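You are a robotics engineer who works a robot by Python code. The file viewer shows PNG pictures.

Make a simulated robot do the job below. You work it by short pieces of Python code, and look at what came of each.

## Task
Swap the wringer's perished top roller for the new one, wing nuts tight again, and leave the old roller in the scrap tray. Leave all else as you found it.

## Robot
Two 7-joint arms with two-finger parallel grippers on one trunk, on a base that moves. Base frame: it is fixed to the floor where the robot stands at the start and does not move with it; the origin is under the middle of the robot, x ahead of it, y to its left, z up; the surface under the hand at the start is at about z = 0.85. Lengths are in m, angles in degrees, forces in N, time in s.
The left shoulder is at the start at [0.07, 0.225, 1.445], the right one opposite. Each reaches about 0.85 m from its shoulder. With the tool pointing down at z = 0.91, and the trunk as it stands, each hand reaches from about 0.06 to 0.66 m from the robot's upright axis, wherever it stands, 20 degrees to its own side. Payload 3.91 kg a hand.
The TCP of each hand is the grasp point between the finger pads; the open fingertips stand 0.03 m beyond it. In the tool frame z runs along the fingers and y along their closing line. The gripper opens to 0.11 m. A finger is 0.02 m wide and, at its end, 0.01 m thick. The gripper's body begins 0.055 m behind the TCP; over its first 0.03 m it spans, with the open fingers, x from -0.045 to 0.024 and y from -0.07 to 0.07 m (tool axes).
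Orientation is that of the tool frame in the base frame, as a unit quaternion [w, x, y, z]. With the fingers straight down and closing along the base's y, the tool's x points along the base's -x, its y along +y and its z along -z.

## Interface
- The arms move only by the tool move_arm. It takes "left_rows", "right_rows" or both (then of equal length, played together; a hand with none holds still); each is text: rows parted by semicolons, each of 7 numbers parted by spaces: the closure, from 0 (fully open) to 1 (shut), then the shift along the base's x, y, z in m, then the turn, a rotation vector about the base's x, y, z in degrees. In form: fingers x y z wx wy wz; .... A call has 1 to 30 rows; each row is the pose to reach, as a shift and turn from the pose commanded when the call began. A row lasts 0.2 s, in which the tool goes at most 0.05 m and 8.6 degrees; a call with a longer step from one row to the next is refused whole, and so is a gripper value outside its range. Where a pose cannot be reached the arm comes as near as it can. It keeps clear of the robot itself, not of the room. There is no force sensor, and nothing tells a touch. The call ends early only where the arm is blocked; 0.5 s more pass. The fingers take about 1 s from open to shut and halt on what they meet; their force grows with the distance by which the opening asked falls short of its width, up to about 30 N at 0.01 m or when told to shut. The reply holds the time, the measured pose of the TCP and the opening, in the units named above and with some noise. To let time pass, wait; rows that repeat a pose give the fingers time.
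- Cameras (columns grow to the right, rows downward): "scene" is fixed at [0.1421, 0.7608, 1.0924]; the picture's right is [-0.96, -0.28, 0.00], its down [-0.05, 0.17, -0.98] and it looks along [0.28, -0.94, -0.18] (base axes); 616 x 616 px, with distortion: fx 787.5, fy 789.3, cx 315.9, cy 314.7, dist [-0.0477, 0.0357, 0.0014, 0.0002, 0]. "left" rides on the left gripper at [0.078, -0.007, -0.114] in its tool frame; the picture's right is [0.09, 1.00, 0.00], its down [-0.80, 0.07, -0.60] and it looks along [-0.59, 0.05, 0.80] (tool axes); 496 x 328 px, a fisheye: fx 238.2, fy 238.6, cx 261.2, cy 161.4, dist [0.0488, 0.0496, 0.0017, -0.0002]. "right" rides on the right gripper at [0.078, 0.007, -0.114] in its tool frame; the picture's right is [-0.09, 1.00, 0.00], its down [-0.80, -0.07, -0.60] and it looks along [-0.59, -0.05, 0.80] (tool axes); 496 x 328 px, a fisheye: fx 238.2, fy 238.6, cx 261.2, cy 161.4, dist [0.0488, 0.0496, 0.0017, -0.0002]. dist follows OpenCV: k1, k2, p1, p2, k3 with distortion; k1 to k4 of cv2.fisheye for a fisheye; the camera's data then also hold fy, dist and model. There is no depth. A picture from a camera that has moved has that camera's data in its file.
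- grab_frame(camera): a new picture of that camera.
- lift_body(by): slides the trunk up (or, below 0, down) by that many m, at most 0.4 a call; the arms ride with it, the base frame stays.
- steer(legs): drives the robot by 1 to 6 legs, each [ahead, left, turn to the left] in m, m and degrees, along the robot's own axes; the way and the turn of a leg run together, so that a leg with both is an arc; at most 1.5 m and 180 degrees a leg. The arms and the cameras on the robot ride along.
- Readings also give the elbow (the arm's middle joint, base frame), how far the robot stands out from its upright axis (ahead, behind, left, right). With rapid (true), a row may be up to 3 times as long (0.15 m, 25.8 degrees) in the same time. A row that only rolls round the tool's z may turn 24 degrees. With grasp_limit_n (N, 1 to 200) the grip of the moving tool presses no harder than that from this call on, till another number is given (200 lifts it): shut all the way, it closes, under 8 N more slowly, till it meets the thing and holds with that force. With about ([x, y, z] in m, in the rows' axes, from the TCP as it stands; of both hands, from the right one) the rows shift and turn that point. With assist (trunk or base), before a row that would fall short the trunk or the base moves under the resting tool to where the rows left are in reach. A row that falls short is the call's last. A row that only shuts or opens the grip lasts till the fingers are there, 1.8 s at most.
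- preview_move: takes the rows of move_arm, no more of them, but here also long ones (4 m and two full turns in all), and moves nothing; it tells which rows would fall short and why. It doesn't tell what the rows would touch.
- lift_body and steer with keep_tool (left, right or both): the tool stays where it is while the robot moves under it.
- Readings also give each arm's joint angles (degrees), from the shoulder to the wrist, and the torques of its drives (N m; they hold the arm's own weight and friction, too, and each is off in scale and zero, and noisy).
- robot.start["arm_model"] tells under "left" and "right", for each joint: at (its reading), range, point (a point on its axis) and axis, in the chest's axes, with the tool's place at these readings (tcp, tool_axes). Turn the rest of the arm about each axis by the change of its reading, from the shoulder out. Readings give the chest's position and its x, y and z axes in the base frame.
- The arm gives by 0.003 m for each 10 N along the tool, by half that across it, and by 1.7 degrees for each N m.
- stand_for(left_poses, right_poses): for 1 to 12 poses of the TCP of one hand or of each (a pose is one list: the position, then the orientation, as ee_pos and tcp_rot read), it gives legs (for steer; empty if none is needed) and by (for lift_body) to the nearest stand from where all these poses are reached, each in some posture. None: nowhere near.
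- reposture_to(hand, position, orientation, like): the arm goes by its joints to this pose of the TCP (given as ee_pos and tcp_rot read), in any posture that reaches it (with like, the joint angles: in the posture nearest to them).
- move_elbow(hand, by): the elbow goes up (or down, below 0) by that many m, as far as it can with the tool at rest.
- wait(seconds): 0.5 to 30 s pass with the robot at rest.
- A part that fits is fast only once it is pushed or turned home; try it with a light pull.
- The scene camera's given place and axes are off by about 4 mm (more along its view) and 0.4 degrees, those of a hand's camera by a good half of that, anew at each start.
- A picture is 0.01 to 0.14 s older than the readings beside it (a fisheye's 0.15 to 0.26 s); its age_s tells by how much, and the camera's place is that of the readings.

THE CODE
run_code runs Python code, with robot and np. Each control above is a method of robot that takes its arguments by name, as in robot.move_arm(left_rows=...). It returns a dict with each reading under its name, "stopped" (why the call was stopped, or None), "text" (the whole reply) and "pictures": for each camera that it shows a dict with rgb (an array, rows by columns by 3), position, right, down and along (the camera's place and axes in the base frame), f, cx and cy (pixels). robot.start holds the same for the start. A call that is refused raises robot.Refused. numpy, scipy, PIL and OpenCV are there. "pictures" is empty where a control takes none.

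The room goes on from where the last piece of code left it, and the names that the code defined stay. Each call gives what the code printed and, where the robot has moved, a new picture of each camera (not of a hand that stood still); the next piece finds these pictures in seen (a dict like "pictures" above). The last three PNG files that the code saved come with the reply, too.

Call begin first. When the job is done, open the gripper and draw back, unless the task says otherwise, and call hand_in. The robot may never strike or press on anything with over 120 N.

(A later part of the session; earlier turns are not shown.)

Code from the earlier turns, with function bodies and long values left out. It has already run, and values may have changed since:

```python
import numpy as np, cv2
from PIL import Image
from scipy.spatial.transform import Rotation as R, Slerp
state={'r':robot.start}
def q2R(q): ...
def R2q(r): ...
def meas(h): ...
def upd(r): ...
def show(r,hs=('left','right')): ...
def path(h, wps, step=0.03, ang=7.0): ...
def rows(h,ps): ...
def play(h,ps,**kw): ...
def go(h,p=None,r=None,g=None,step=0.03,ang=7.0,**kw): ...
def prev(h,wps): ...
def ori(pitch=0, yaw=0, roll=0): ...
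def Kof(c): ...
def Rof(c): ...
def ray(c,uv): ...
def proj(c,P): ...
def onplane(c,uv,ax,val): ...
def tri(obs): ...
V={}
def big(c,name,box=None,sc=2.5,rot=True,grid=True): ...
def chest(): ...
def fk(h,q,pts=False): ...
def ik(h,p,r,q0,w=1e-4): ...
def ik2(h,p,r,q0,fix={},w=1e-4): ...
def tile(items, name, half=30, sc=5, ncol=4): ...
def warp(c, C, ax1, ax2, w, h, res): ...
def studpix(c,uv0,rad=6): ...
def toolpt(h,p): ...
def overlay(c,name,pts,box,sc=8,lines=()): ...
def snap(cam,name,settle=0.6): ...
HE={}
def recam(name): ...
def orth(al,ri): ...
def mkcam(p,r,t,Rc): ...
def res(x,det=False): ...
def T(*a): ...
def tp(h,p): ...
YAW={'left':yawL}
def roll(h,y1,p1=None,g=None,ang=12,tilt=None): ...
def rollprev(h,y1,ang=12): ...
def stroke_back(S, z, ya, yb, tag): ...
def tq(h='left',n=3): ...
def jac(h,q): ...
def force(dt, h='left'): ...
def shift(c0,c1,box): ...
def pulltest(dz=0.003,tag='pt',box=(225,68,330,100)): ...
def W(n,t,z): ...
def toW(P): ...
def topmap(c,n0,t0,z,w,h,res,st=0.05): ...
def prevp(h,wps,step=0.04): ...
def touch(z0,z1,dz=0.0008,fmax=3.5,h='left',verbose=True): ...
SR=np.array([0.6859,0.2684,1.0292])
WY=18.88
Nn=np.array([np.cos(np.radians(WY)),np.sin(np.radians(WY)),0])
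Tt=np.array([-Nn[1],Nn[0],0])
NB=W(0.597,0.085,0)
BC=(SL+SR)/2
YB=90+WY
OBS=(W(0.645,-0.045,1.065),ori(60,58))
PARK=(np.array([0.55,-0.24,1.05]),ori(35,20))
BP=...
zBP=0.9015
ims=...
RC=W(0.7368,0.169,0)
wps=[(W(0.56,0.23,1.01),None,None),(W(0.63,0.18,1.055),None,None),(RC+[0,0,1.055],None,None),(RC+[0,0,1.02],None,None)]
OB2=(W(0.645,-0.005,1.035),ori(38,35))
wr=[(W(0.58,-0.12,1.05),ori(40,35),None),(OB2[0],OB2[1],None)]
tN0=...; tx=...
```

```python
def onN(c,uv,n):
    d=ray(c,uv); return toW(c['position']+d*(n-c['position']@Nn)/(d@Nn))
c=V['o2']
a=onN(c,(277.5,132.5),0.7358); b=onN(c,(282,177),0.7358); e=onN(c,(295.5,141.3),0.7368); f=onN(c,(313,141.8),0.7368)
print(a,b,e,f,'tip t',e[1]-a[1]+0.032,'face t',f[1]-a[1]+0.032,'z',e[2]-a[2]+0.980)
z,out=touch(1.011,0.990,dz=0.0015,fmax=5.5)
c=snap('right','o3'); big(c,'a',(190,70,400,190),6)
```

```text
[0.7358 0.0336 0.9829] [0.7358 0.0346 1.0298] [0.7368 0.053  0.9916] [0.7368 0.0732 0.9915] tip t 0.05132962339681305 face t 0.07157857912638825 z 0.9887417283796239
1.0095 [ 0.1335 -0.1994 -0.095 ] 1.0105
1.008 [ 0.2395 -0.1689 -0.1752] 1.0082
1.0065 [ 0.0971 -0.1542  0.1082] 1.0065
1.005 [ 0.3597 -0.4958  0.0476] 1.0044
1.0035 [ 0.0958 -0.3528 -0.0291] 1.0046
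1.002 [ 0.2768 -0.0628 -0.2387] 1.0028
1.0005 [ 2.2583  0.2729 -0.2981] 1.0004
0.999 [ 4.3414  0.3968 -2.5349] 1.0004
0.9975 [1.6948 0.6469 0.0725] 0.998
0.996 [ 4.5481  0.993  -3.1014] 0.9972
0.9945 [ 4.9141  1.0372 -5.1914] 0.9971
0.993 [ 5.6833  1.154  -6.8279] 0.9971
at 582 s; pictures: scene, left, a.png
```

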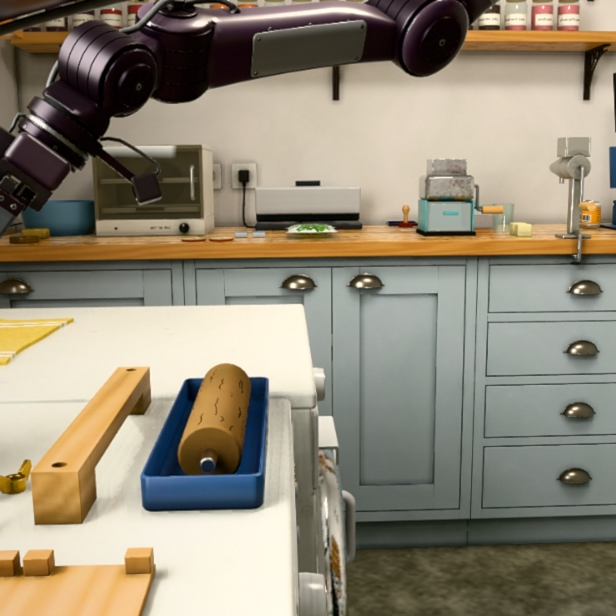

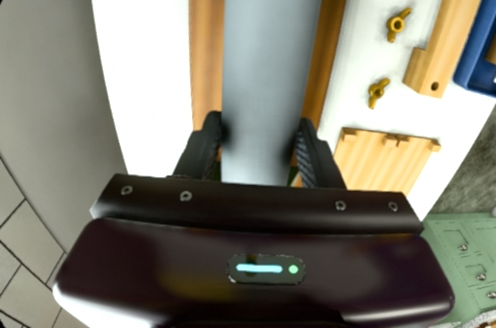

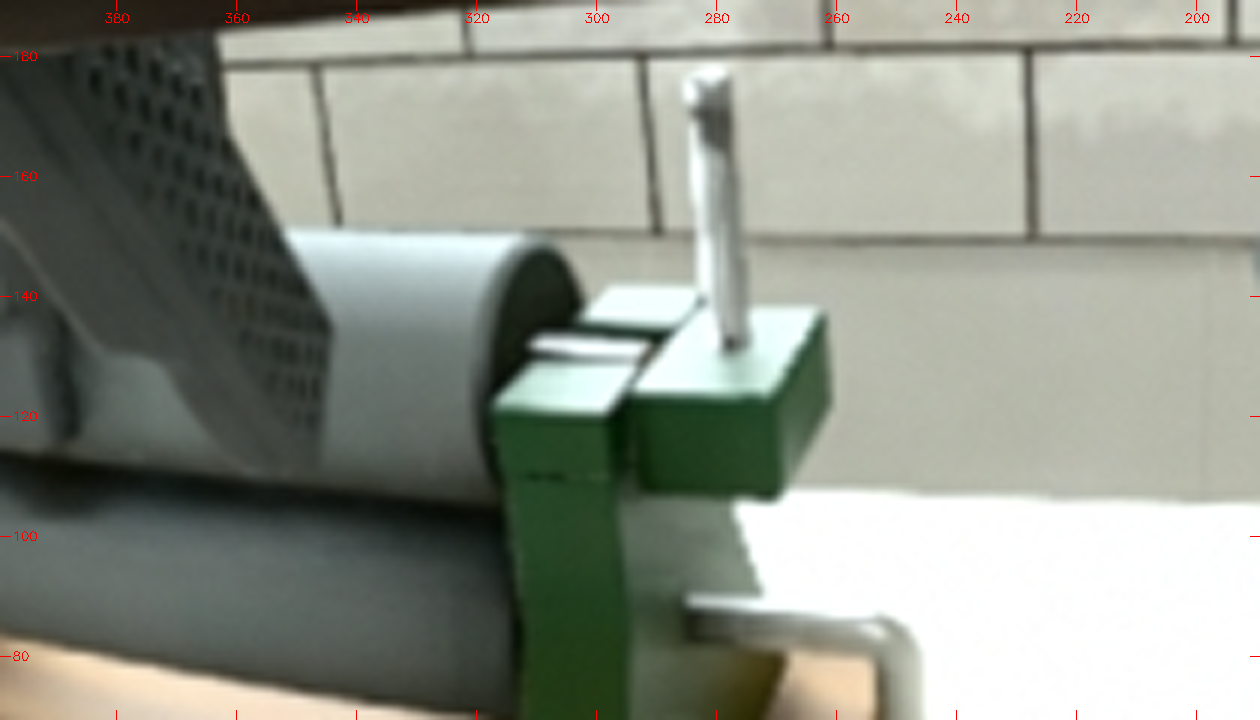

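```python
go('left',W(0.736,0.169,0.9945)); print(force(tq()-tN0))
go('left',None,None,g=0.48); go('left',None,None,g=0.2)
go('left',W(0.736,0.169,1.07),step=0.012); c=snap('right','o4'); big(c,'c',(190,70,400,190),5)
play('right',path('right',[(W(0.58,-0.12,1.05),ori(40,35),None),(PARK[0],PARK[1],None)]))
roll('left',WY,W(0.7358,0.275,1.08)); c=snap('left','w4')
go('left',W(0.7358,0.065,1.08)); c=snap('left','w5')
ims=[topmap(V[n],0.7358,t0,0.980,0.09,0.08,0.00015,0.01) for n,t0 in (('w2',0.285),('w3',0.053),('w4',0.285),('w5',0.053))]
Image.fromarray(np.vstack([np.hstack(ims[:2]),np.hstack(ims[2:])])).save('a.png')
```

```text
[ 3.2861  0.6197 -3.9014]
Traceback (most recent call last):
  File "code65", line 6, in <module>
    roll('left',WY,W(0.7358,0.275,1.08)); c=snap('left','w4')
    ~~~~^^^^^^^^^^^^^^^^^^^^^^^^^^^^^^^^
  File "code27", line 12, in roll
    r=upd(robot.move_arm(**{h+'_rows':txt})); grip[h]=g
          ~~~~~~~~~~~~~~^^^^^^^^^^^^^^^^^^^
Refused: row 1 steps farther than a row can; nothing moved
at 593 s; pictures: scene, right, left, c.png
```

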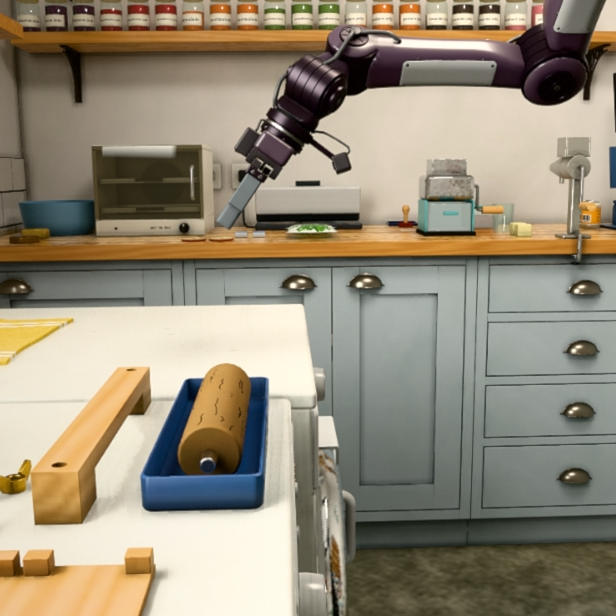

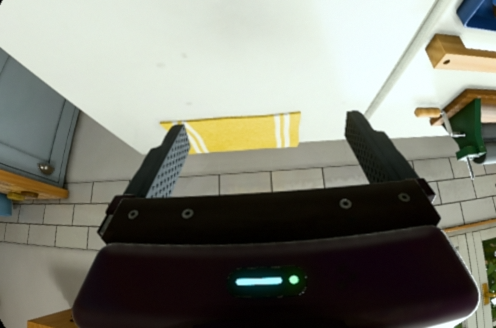

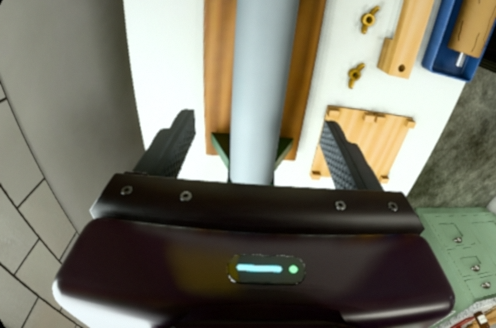

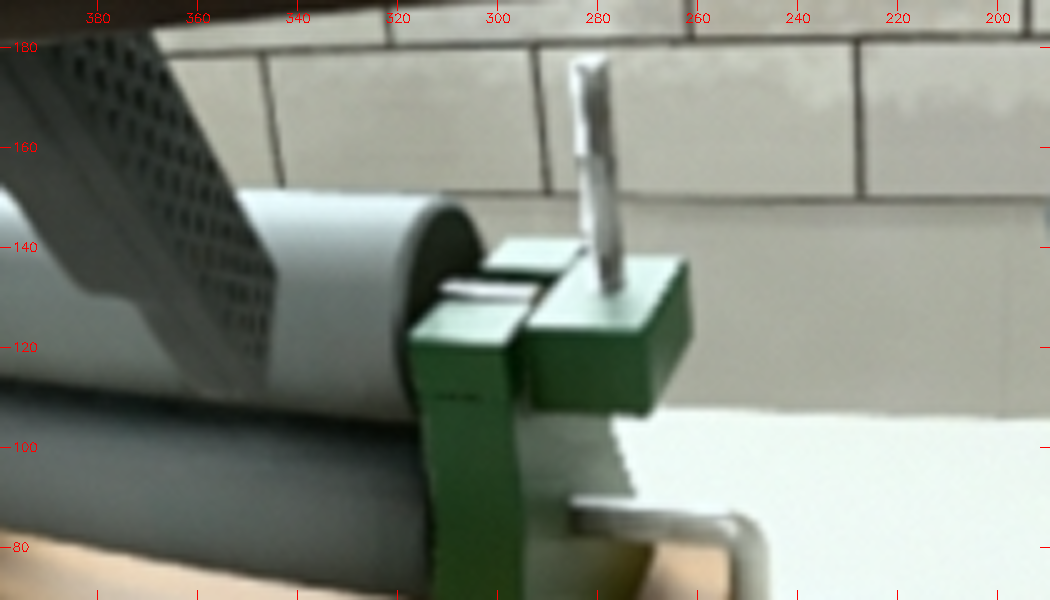

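```python
go('left',W(0.7358,0.169,1.08)); roll('left',WY,W(0.7358,0.275,1.08),ang=7); c=snap('left','w4')
go('left',W(0.7358,0.065,1.08)); c=snap('left','w5')
ims=[topmap(V[n],0.7358,t0,0.980,0.09,0.08,0.00015,0.01) for n,t0 in (('w2',0.285),('w3',0.053),('w4',0.285),('w5',0.053))]
Image.fromarray(np.vstack([np.hstack(ims[:2]),np.hstack(ims[2:])])).save('a.png')
```

```text
at 602 s; pictures: scene, left, a.png
```

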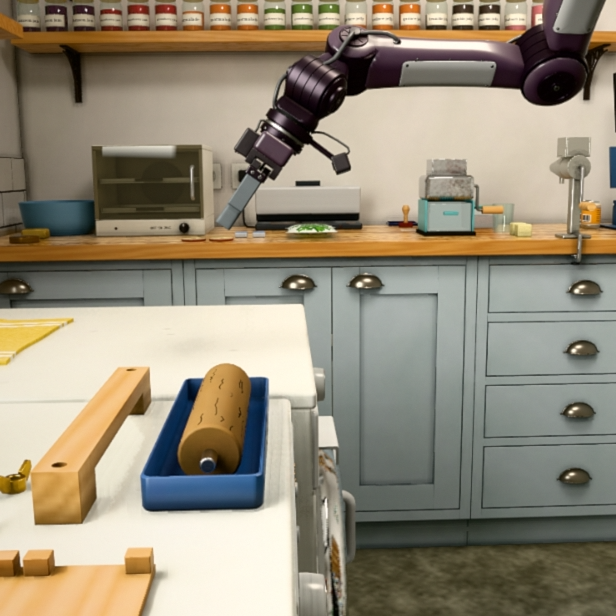

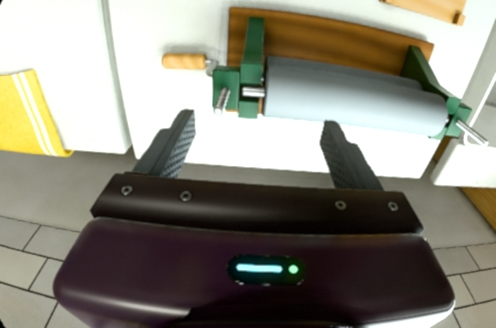

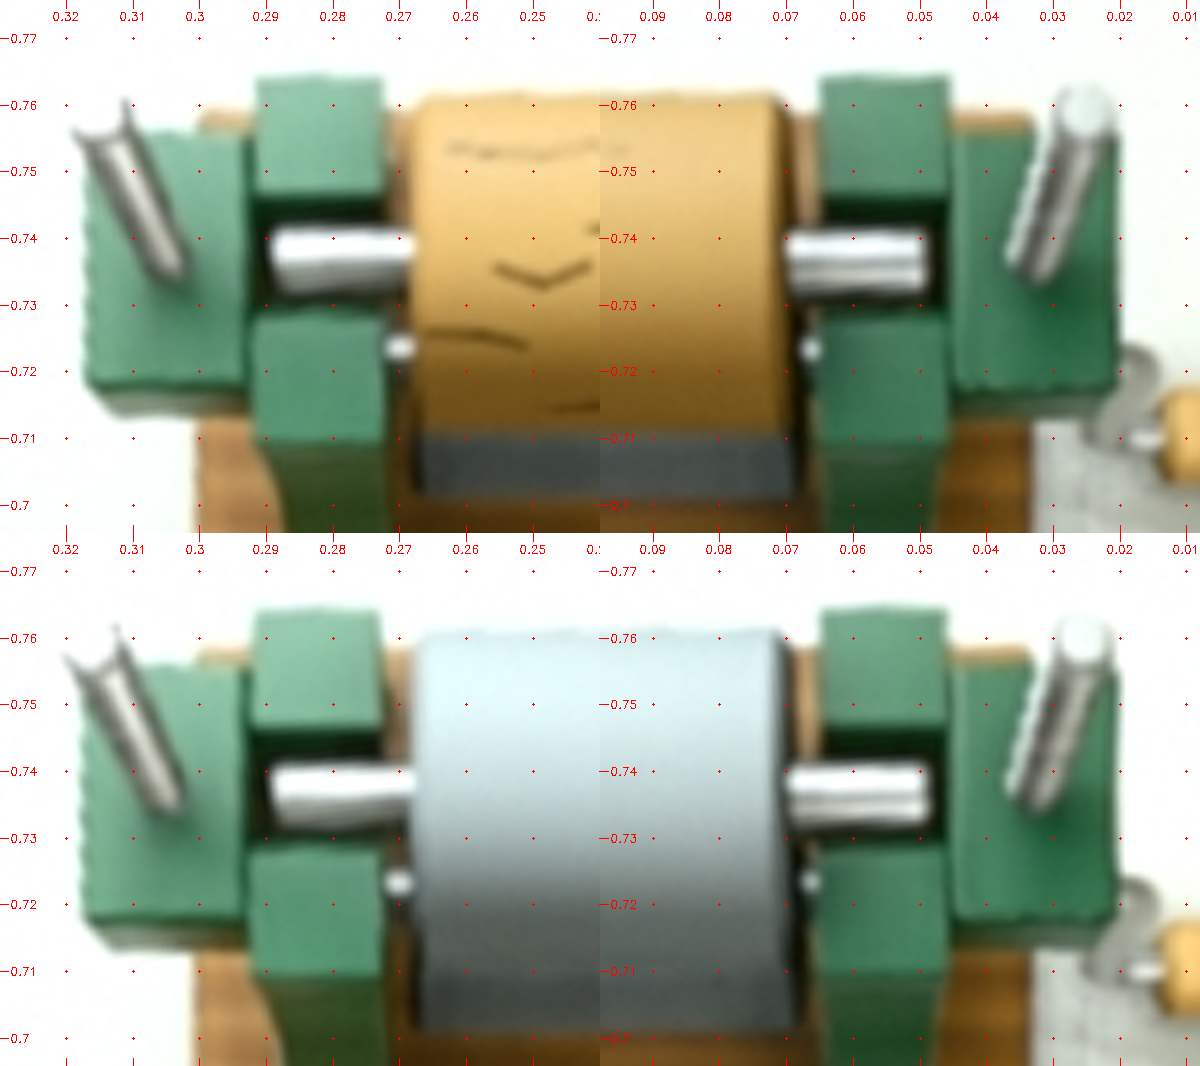

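```python
roll('left',YB,ang=12)
wps=[(W(0.66,0.06,1.07),None,0.52),(W(0.60,0.04,1.02),None,None),(BP+[0,0,0.95],None,None),(BP+[0,0,0.909],None,None)]
tx=prevp('left',wps); print(tx)
if tx.startswith('every'):
    play('left',path('left',wps[:3],step=0.02)); go('left',BP+[0,0,0.909],step=0.008); go('left',BP+[0,0,zBP],step=0.002)
    snap('left','b7'); snap('scene','sB4'); show(state['r'],['left'])
    print('hand in scene',shift(V['sB2'],V['sB4'],(20,270,170,430)),'beam in scene',shift(V['sB2'],V['sB4'],(25,440,80,520)))
    print('hand cam: wringer',shift(V['b6'],V['b7'],(0,20,140,170)),'beam',shift(V['b6'],V['b7'],(225,0,320,100)))
    ims=[cv2.resize(V[n]['rgb'][250:530,0:200],None,fx=3,fy=3,interpolation=cv2.INTER_CUBIC) for n in ('sB2','sB4')]
    Image.fromarray(np.hstack(ims)).save('a.png')
```

```text
every row is in reach
t 611.6 stopped None
left [0.5138, 0.1774, 0.9029] [0.001, 0.814, -0.582, -0.001] gap 0.0535 q [14.1, -5.3, -6.6, 68.1, 25.5, -81.8, 91.2] tq [12.44, -1.94, -0.58, 8.74, 0.01, 0.0, -0.04]
hand in scene [0.1647 0.1913] beam in scene [-0.0786 -0.1038]
hand cam: wringer [-0.4133 -0.1012] beam [-0.2581  0.9958]
at 612 s; pictures: scene, left, a.png
```

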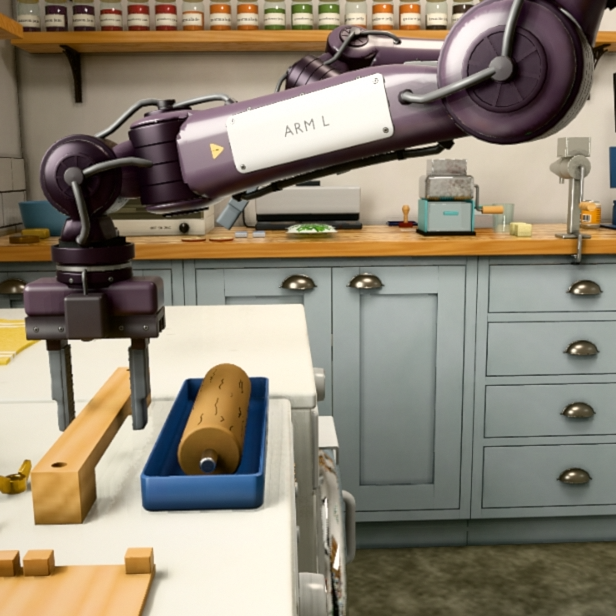

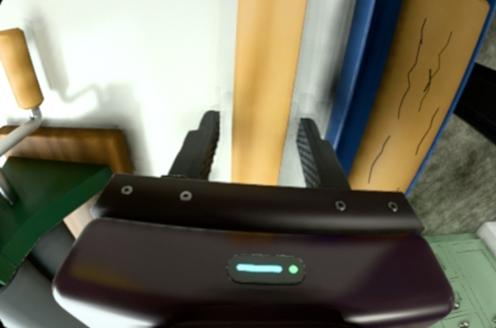

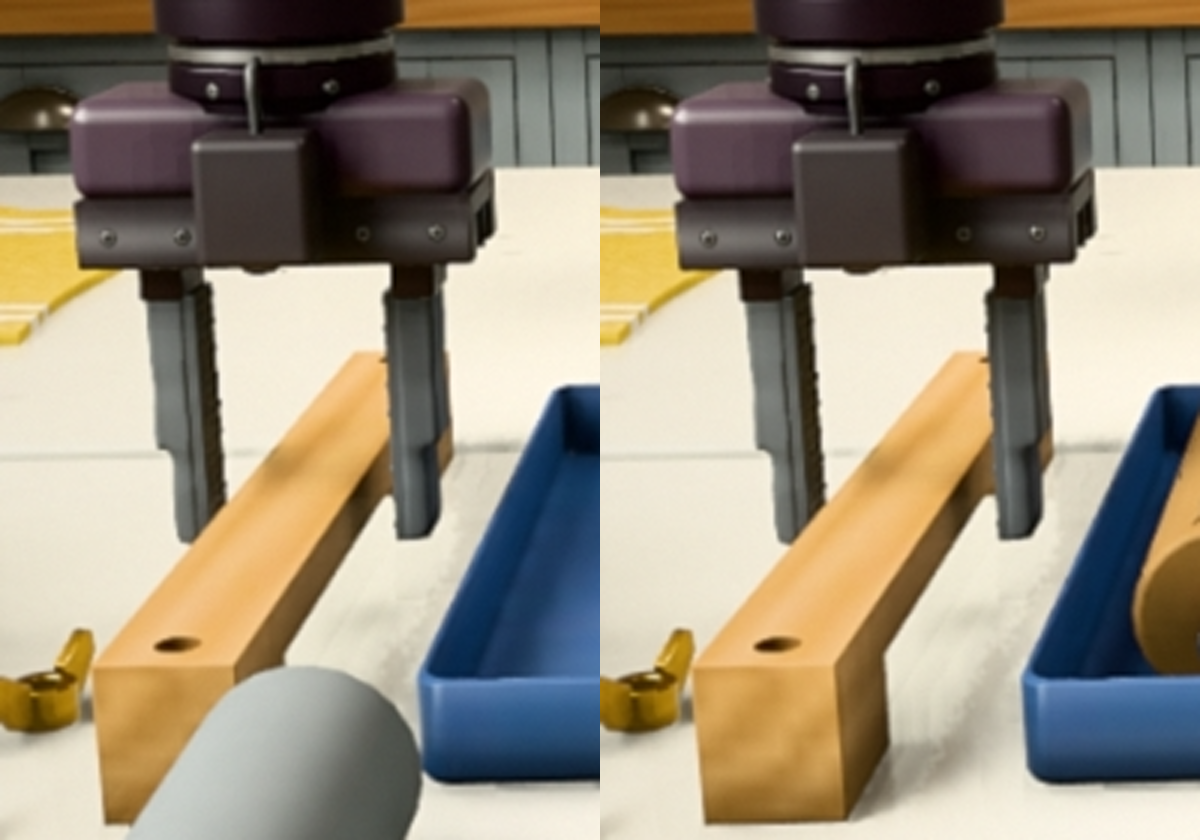

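```python
go('left',None,None,g=1.0); print(state['r']['left_finger_gap'])
go('left',BP+[0,0,0.91],step=0.003); go('left',BP+[0,0,0.95],step=0.01); snap('left','b8'); snap('scene','sB5')
print('scene: hand',shift(V['sB0'],V['sB5'],(15,215,165,300)),'near end',shift(V['sB0'],V['sB5'],(20,390,100,465)),'far end',shift(V['sB0'],V['sB5'],(125,318,155,370)))
wps=[(W(0.60,0.04,1.02),None,None),(W(0.66,0.13,1.09),None,None),(W(0.69,0.155,1.098),None,None),(BC+[0,0,1.098],None,None)]
tx=prevp('left',wps); print(tx)
if tx.startswith('every'):
    play('left',path('left',wps,step=0.015)); snap('left','b9'); show(state['r'],['left'])
    for box in [(340,0,385,90),(310,95,350,175),(120,0,225,105),(225,0,312,100)]: print(box,shift(V['b3'],V['b9'],box))
    wr=[(W(0.58,-0.12,1.05),ori(45,50),None),(OBS[0],OBS[1],None)]
    tx=prevp('right',wr); print(tx)
    if tx.startswith('every'):
        play('right',path('right',wr)); c=snap('right','o5'); show(state['r'],['right'])
        print('frame',shift(V['o1'],V['o5'],(240,50,292,118)),'beam',shift(V['o1'],V['o5'],(248,120,310,170)))
        big(V['o1'],'a',(200,50,400,180),5);big(V['o5'],'b',(200,50,400,180),5)
```

```text
0.0333
scene: hand [-0.2665  0.4216] near end [0.7072 0.453 ] far end [-0.0504  0.1103]
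every row is in reach
t 622.4 stopped None
left [0.6418, 0.3977, 1.0993] [-0.001, 0.813, -0.582, -0.001] gap 0.0333 q [46.5, 12.1, 7.4, 50.9, 18.5, -98.7, 76.7] tq [20.1, 3.92, 0.13, 9.56, -0.03, -0.02, -0.03]
(340, 0, 385, 90) [0.8244 0.238 ]
(310, 95, 350, 175) [0.2218 0.164 ]
(120, 0, 225, 105) [0.8413 0.4153]
(225, 0, 312, 100) [-0.3614  4.0824]
every row is in reach
t 627.0 stopped None
right [0.6218, 0.1658, 1.0677] [0.435, -0.422, 0.757, 0.244] gap 0.1101 q [41.0, 0.7, -50.5, 56.3, -28.3, -13.4, 28.6] tq [10.61, -4.4, 4.41, 6.11, 1.03, 0.64, -0.04]
frame [-2.2275 -1.8402] beam [-2.7222 -0.5605]
at 627 s; pictures: scene, right, left, a.png, b.png
```

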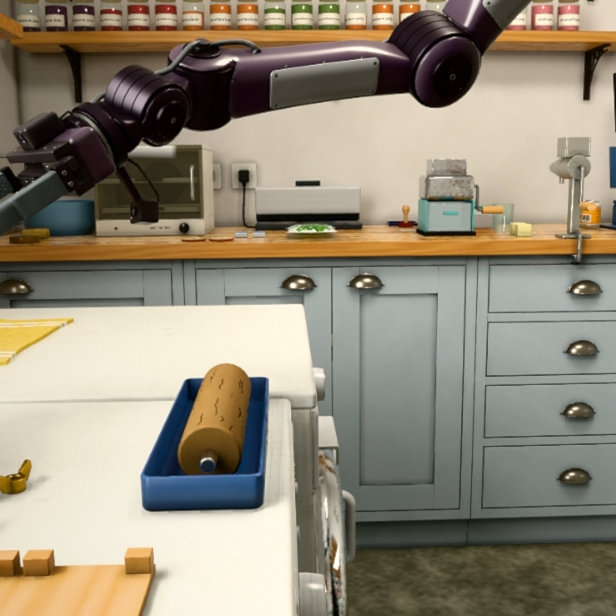

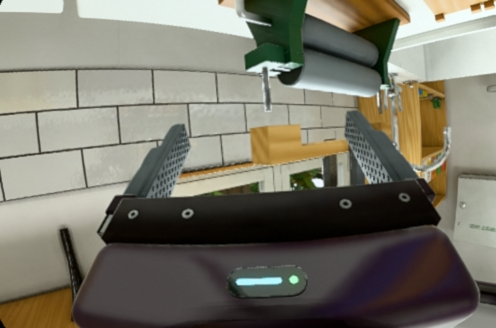

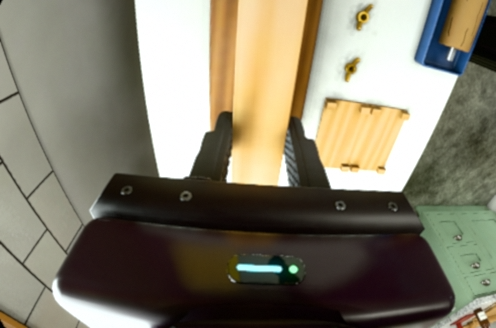

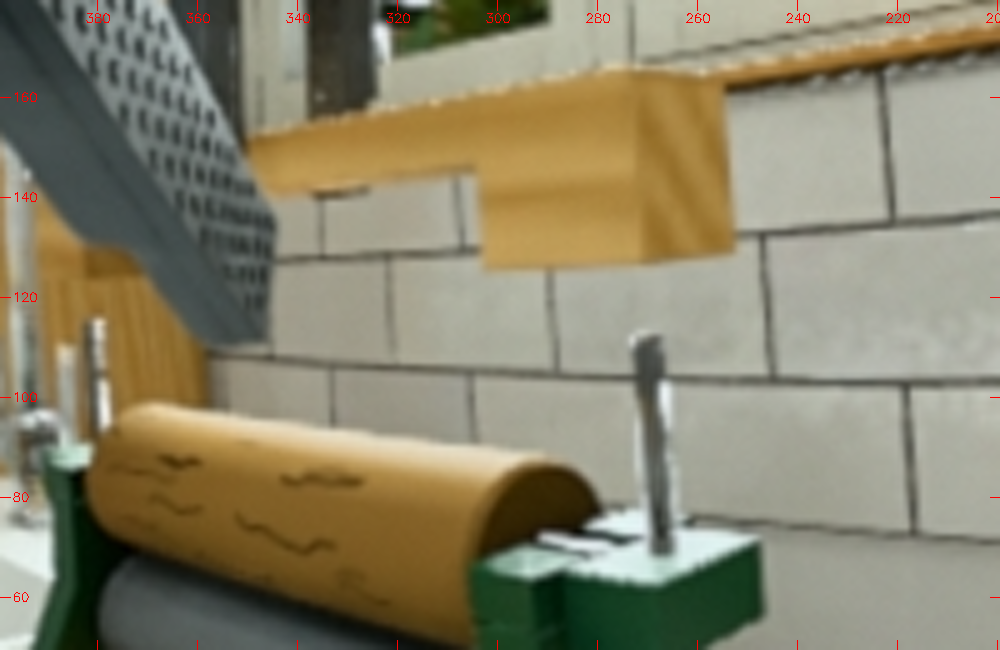

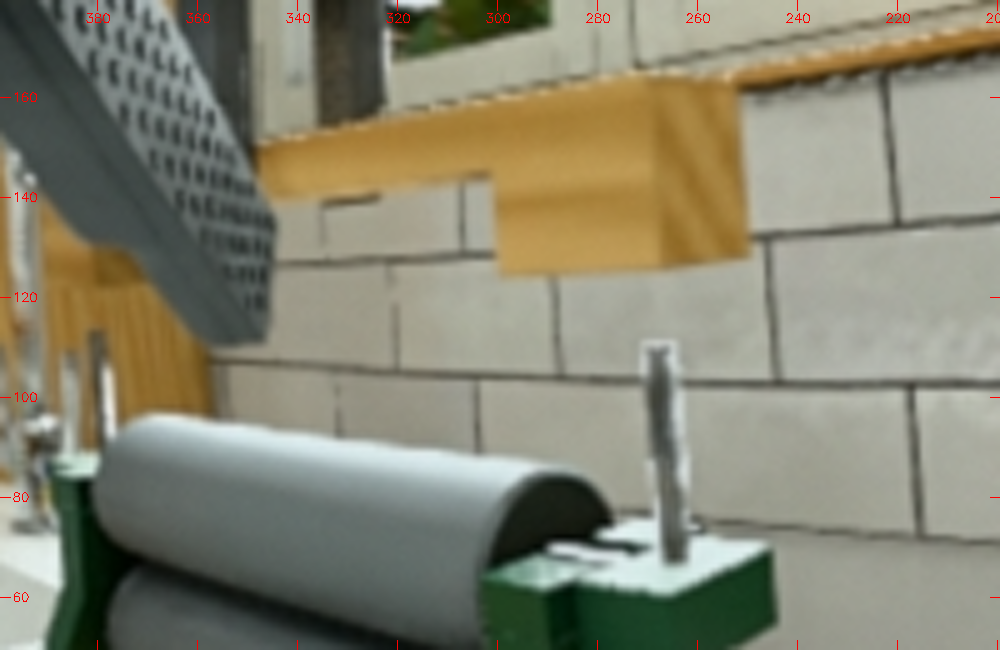

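```python
BC2=BC-0.0008*Nn
go('left',BC2+[0,0,1.098]); snap('left','b10'); snap('right','o6')
for box in [(340,0,385,90),(120,0,225,105)]: print(box,shift(V['b3'],V['b10'],box))
print('frame',shift(V['o1'],V['o6'],(240,50,292,118)),'beam',shift(V['o1'],V['o6'],(248,120,310,170)))
z,out=touch(1.087,1.073,dz=0.001,fmax=2.5)
c=snap('right','o7'); big(c,'a',(200,50,400,180),5)
```

```text
(340, 0, 385, 90) [ 0.4231 -0.2212]
(120, 0, 225, 105) [0.2223 1.73  ]
frame [-2.3226 -1.5251] beam [-2.1152 -0.5423]
1.086 [ 0.1567 -0.5269  0.1609] 1.0851
1.085 [-0.1789  0.1771  0.0805] 1.0852
1.084 [-0.2258  0.1925  0.1639] 1.0843
1.083 [ 0.0613 -0.1348  0.1973] 1.0826
1.082 [-0.0482 -0.1434 -0.1552] 1.0826
1.081 [-0.115  -0.0577  0.2342] 1.0825
1.08 [ 0.1124 -0.2416  0.0169] 1.0802
1.079 [-0.2461  0.0976  0.1734] 1.0802
1.078 [-0.2329 -0.0149  0.0246] 1.0779
1.077 [ 0.2306 -0.2653  0.0997] 1.0768
1.076 [ 0.062  -0.2009  0.0813] 1.076
1.075 [ 0.0404 -0.1383  0.3515] 1.0745
1.074 [-0.1551  0.0038  0.0536] 1.0745
1.073 [-0.0689  0.0371  0.1462] 1.0742
at 653 s; pictures: scene, left, a.png
```

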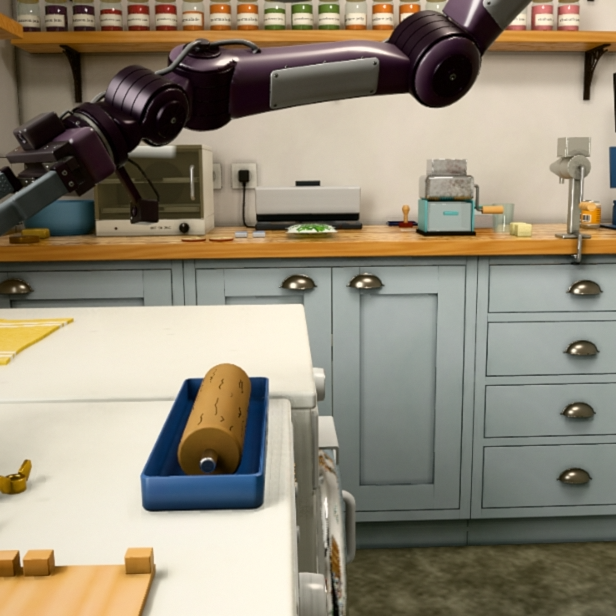

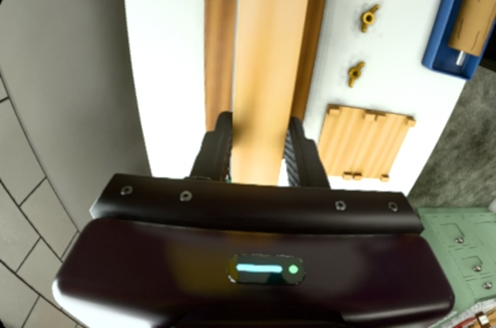

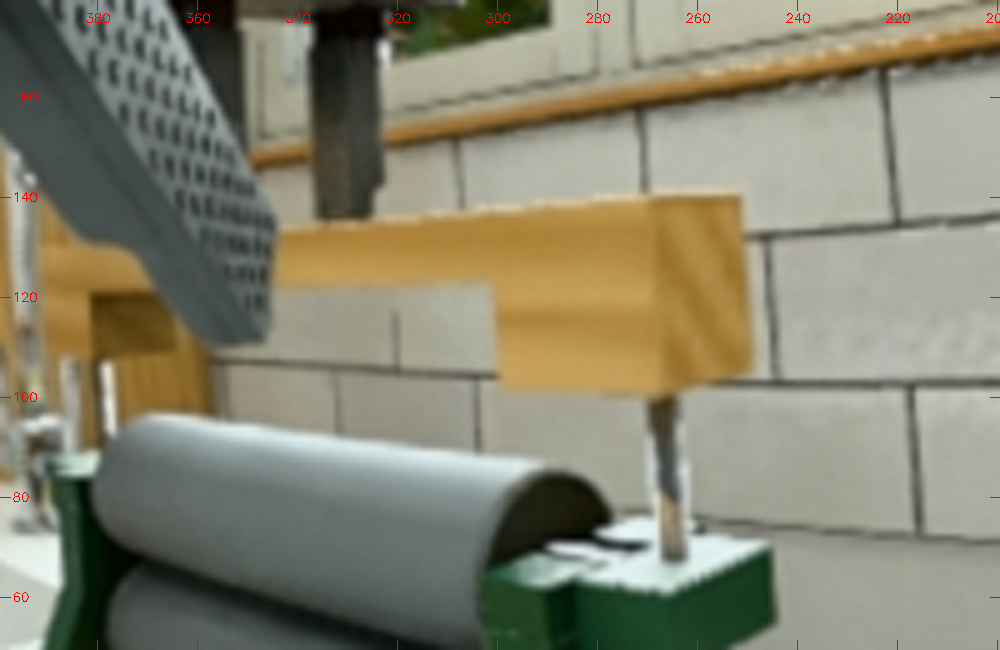

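```python
z,out=touch(1.070,1.040,dz=0.005,fmax=3)
if z<1.0405:
    z,out=touch(1.038,1.030,dz=0.001,fmax=3)
c=snap('right','o8'); big(c,'a',(200,30,400,160),5)
```

```text
1.065 [ 0.1492 -0.1569 -0.201 ] 1.065
1.06 [ 0.0225 -0.0999  0.0109] 1.0599
1.055 [-0.0379 -0.1076  0.1266] 1.0547
1.05 [ 0.2572 -0.3685  0.1822] 1.051
1.045 [-0.0005 -1.5721  0.1245] 1.0463
1.04 [0.0166 0.1504 0.0115] 1.0411
1.037 [ 0.0855 -0.1344 -0.1318] 1.0383
1.036 [0.0332 0.1099 0.114 ] 1.0374
1.035 [ 0.3162 -0.3057 -0.4209] 1.0355
1.034 [ 0.206  -0.2654 -0.2411] 1.0339
1.033 [-0.6761  0.6043 -3.0206] 1.0338
at 675 s; pictures: scene, left, a.png
```

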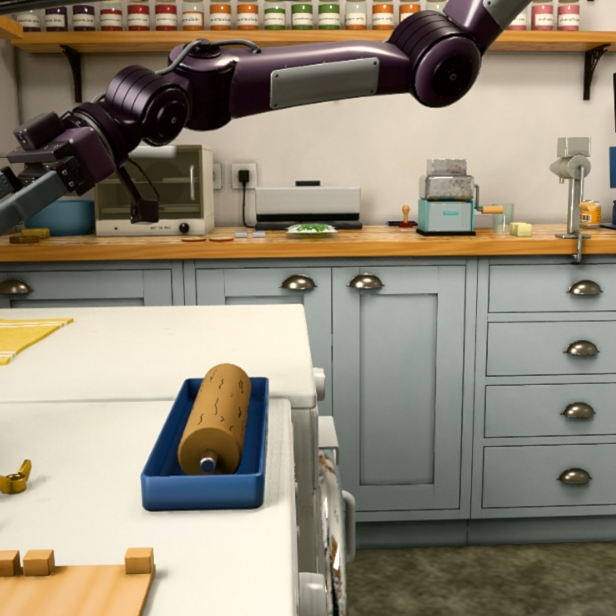

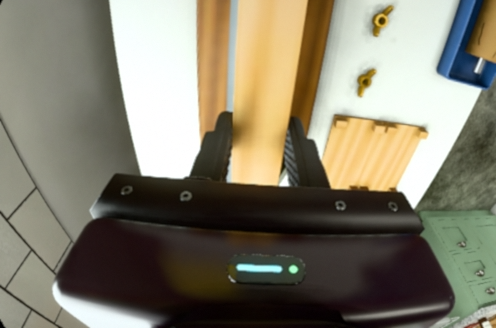

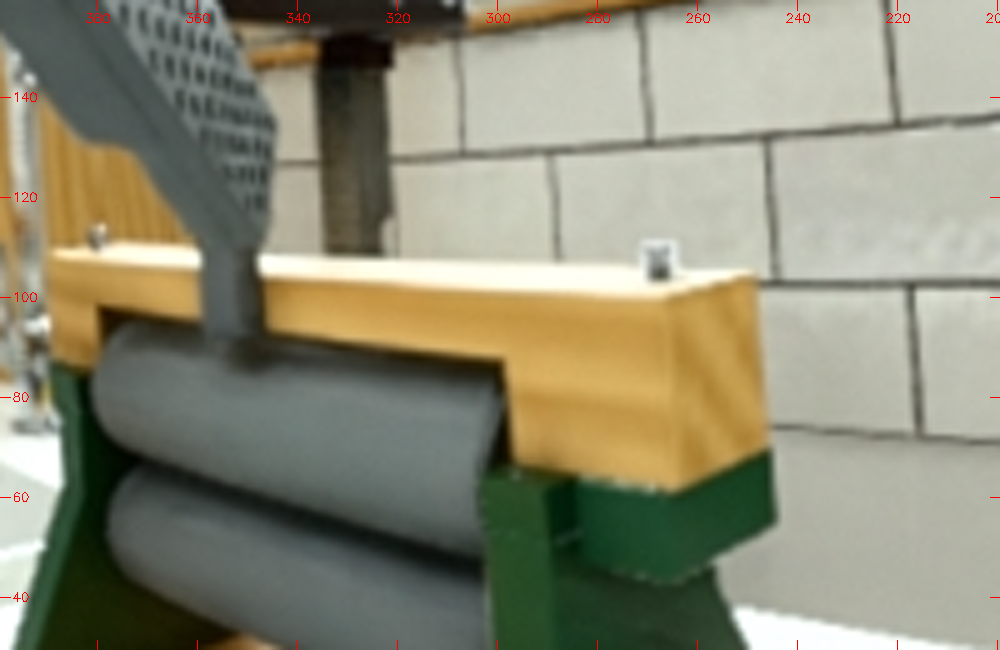

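```python
go('left',BC2+[0,0,1.0335]); go('left',None,None,g=0.66); go('left',None,None,g=0.45); go('left',BC2+[0,0,1.08],step=0.012)
play('right',path('right',[(W(0.58,-0.12,1.05),ori(45,50),None),(PARK[0],PARK[1],None)]))
wps=[(W(0.65,0.12,1.075),ori(0,108.4),0.62),(NB+[0,0,1.0],None,None),(NB+[0,0,0.90],None,None)]
tx=prevp('left',wps); print(tx)
if tx.startswith('every'):
    play('left',path('left',wps,step=0.025)); YAW['left']=108.4
    go('left',NB+[0,0,0.885],step=0.005); go('left',NB+[0,0,0.881],step=0.002); c=snap('left','pB0'); show(state['r'],['left'])
    print(shift(V['nB2'],c,(238,100,280,168)))
    tile([(V['nB2'],(258.5,128),'released'),(c,(258.5,128),'now')],'a',half=45,sc=7,ncol=2)
```

```text
every row is in reach
t 687.3 stopped None
left [0.5359, 0.2724, 0.8806] [-0.003, 0.81, -0.586, -0.002] gap 0.0413 q [20.4, -2.0, 7.3, 57.8, 20.6, -76.8, 82.0] tq [13.71, 0.88, -0.7, 8.53, -0.04, 0.02, -0.06]
[0.0764 0.4561]
at 687 s; pictures: scene, right, left, a.png
```

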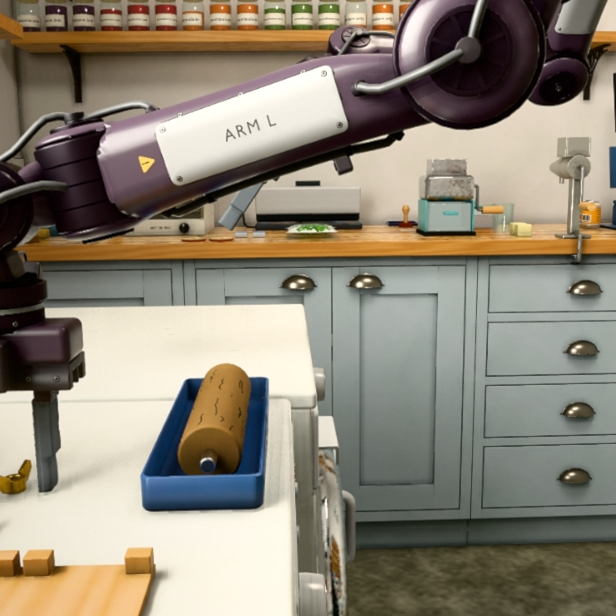

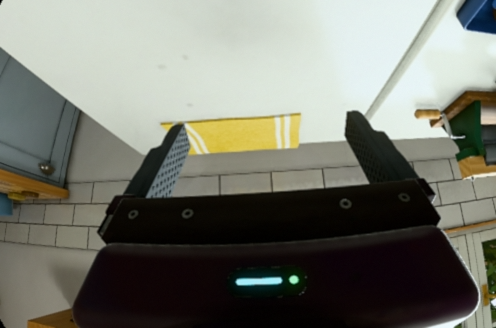

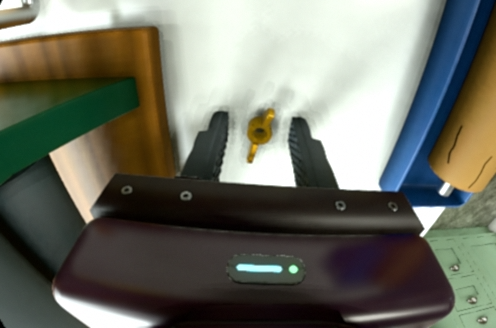

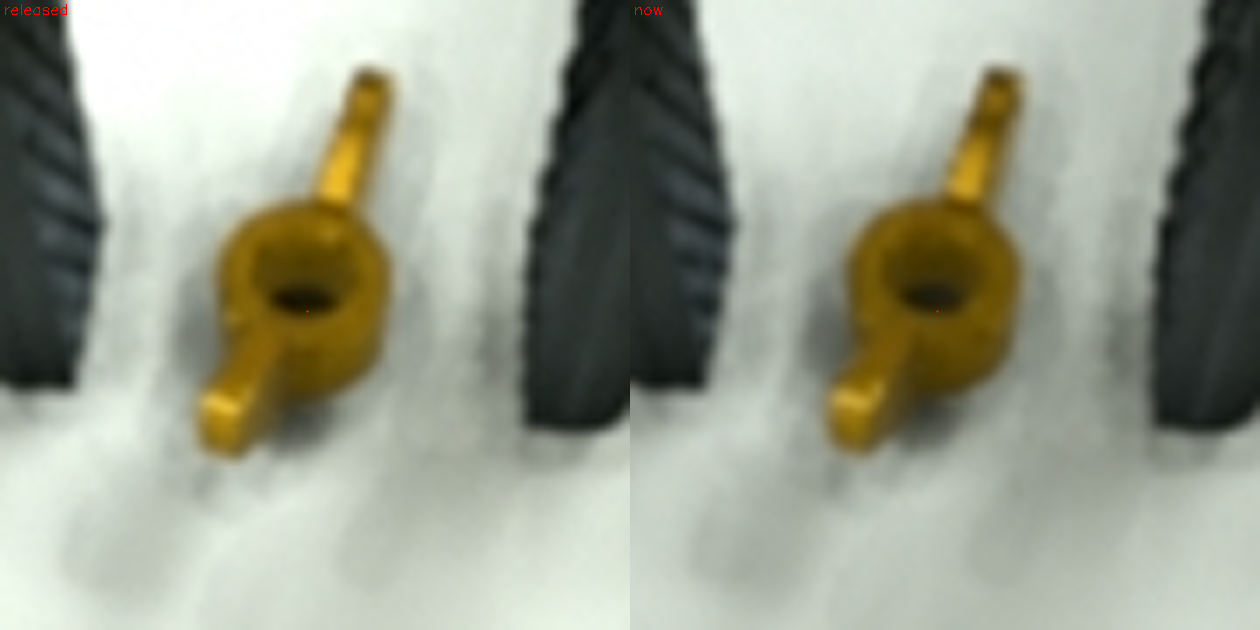

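```python
ct=mkcam(np.zeros(3),R.identity(),*HE['left'])
print(proj(ct,[[0,0,0.0205],[0,0,0.0215],[0.001,0,0.0205],[0,0,0.0325]]))
def ringov(name,cen,zt=0.0205):
    c=dict(ct); c['rgb']=V[name]['rgb']; a=np.linspace(0,2*np.pi,37)
    x0,y0,x1,y1=232,100,286,170; sc=10
    o=cv2.resize(c['rgb'][y0:y1,x0:x1],None,fx=sc,fy=sc,interpolation=cv2.INTER_CUBIC)
    for rr,z in ((0.0079,zt),(0.0045,zt),(0.0079,zt+0.012)):
        for uv in proj(c,np.c_[cen[0]+rr*np.cos(a),cen[1]+rr*np.sin(a),z+0*a]): cv2.circle(o,tuple(np.round((uv-[x0,y0]+.5)*sc-.5).astype(int).tolist()),1,(255,0,0),-1)
    o=np.ascontiguousarray(o[::-1,::-1]); cv2.putText(o,name,(3,14),0,0.5,(255,0,0),1); return o
Image.fromarray(np.hstack([ringov(n,(0,0)) for n in ('pB0','g0','R0pre')])).save('a.png')
```

```text
[[258.5356 132.6971]
 [258.5472 131.9478]
 [258.6669 131.3684]
 [258.6676 124.219 ]]
at 687 s; pictures: a.png
```

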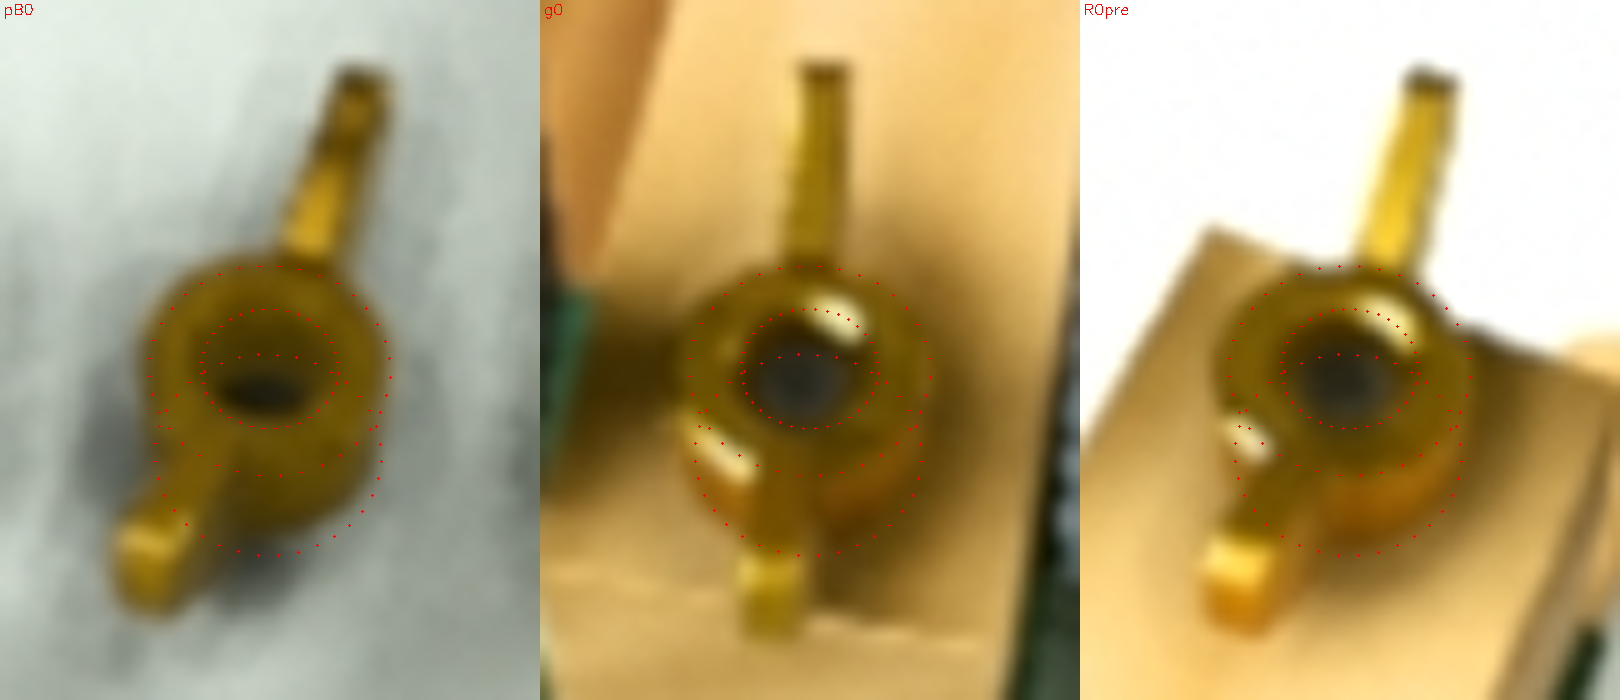

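```python
go('left',NB+0.0007*Tt+[0,0,0.881]); c=snap('left','pB1'); print(shift(V['pB0'],c,(238,100,280,168)))
go('left',None,None,g=0.8); go('left',None,None,g=1.0); c=snap('left','pB2'); print(state['r']['left_finger_gap'])
go('left',NB+[0,0,0.90],step=0.006); snap('left','pB3')
wps=[(NB+[0,0,1.0],None,None),(W(0.65,0.07,1.08),None,None),([SR[0],SR[1],1.088],None,None)]
tx=prevp('left',wps); print(tx)
if tx.startswith('every'):
    play('left',path('left',wps,step=0.02)); print(rollprev('left',180)); roll('left',180); c=snap('left','pB4'); show(state['r'],['left'])
    Image.fromarray(np.hstack([ringov(n,(0,0)) for n in ('pB1','pB3','pB4')])).save('a.png')
    overlay(c,'b',[SR,SR-[0,0,0.0097]],(225,85,295,170),10)
```

```text
[ 0.0019 -1.6452]
0.0157
every row is in reach
every row is in reach
t 698.2 stopped None
left [0.6867, 0.2673, 1.0873] [0.0, 1.0, -0.001, -0.001] gap 0.0157 q [63.2, -1.8, 3.6, 23.3, 47.6, -84.5, 132.4] tq [21.43, 0.51, -1.09, 8.79, 0.01, -0.03, -0.07]
at 698 s; pictures: scene, left, a.png, b.png
```

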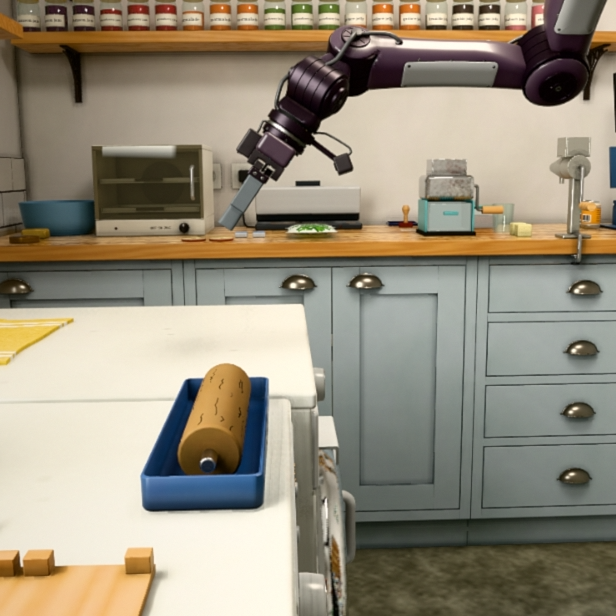

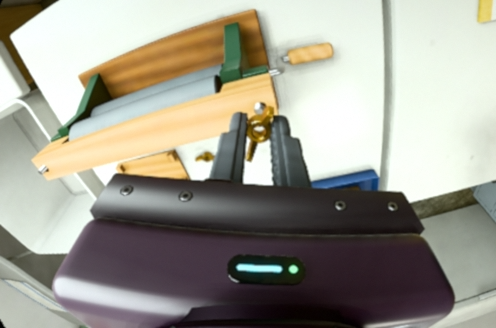

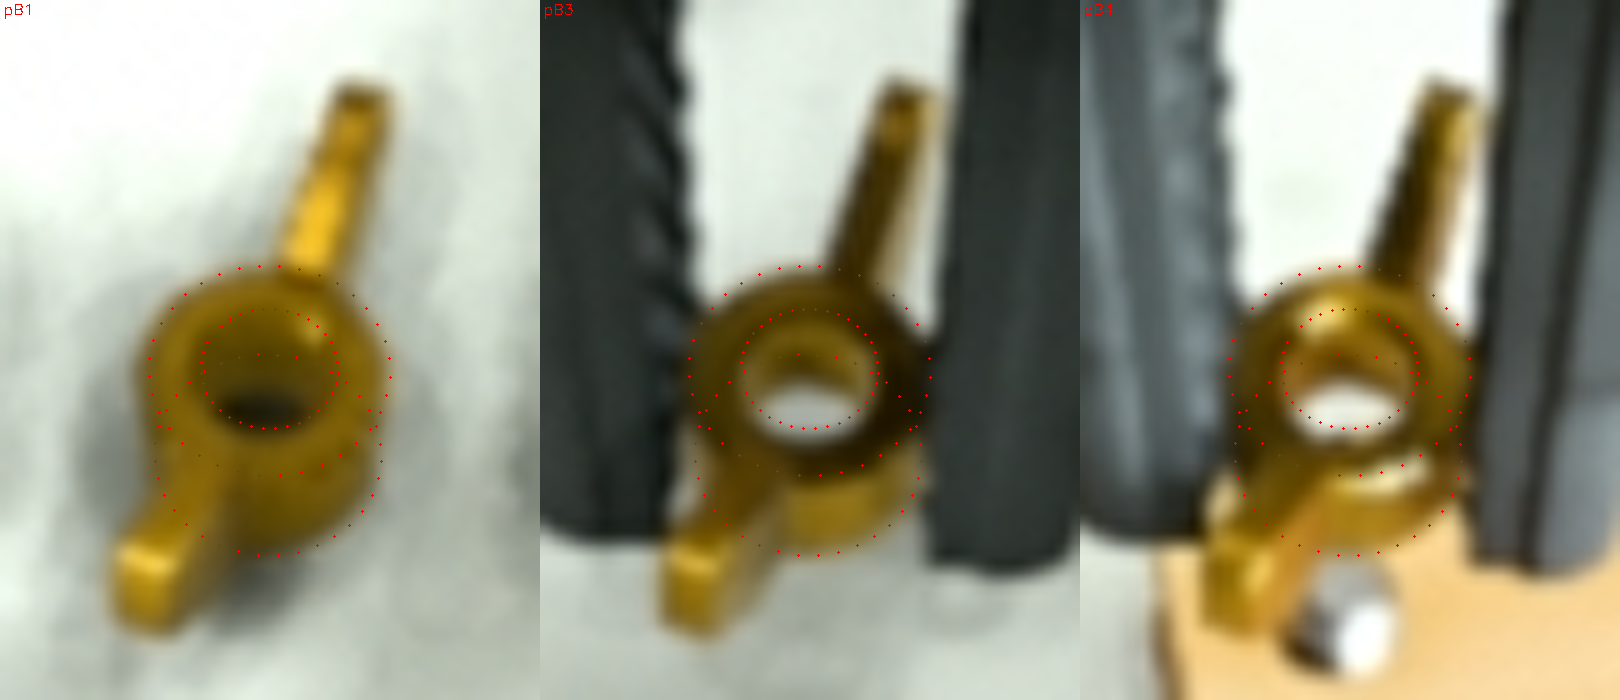

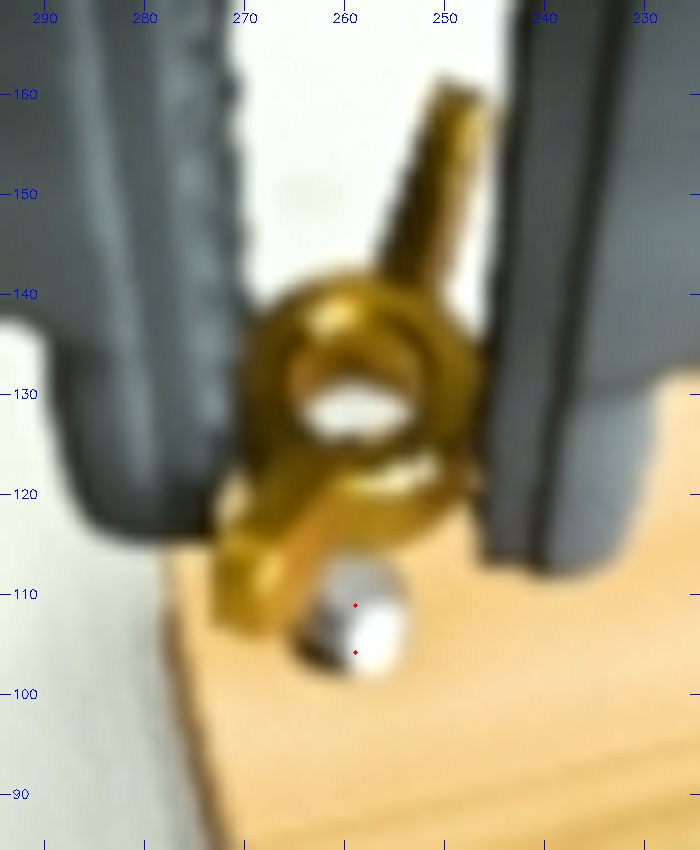

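```python
PR=np.array([SR[0]-0.0012,SR[1],0])
go('left',PR+[0,0,1.088]); c=snap('left','pB5')
go('left',PR+[0,0,1.072],step=0.005); c2=snap('left','pB6')
def studov(name,S,x0=238,y0=96,x1=282,y1=146,sc=12):
    c=V[name]; a=np.linspace(0,2*np.pi,37)
    o=cv2.resize(c['rgb'][y0:y1,x0:x1],None,fx=sc,fy=sc,interpolation=cv2.INTER_CUBIC)
    for rr,z in ((0.0032,1.0292),(0.004,1.0195)):
        for uv in proj(c,np.c_[S[0]+rr*np.cos(a),S[1]+rr*np.sin(a),z+0*a]): cv2.circle(o,tuple(np.round((uv-[x0,y0]+.5)*sc-.5).astype(int).tolist()),1,(255,0,0),-1)
    o=np.ascontiguousarray(o[::-1,::-1]); cv2.putText(o,name,(3,14),0,0.5,(255,0,0),1); return o
Image.fromarray(np.hstack([studov('pB5',PR),studov('pB6',PR),studov('Rup30',SR)])).save('a.png')
```

```text
at 702 s; pictures: scene, left, a.png
```

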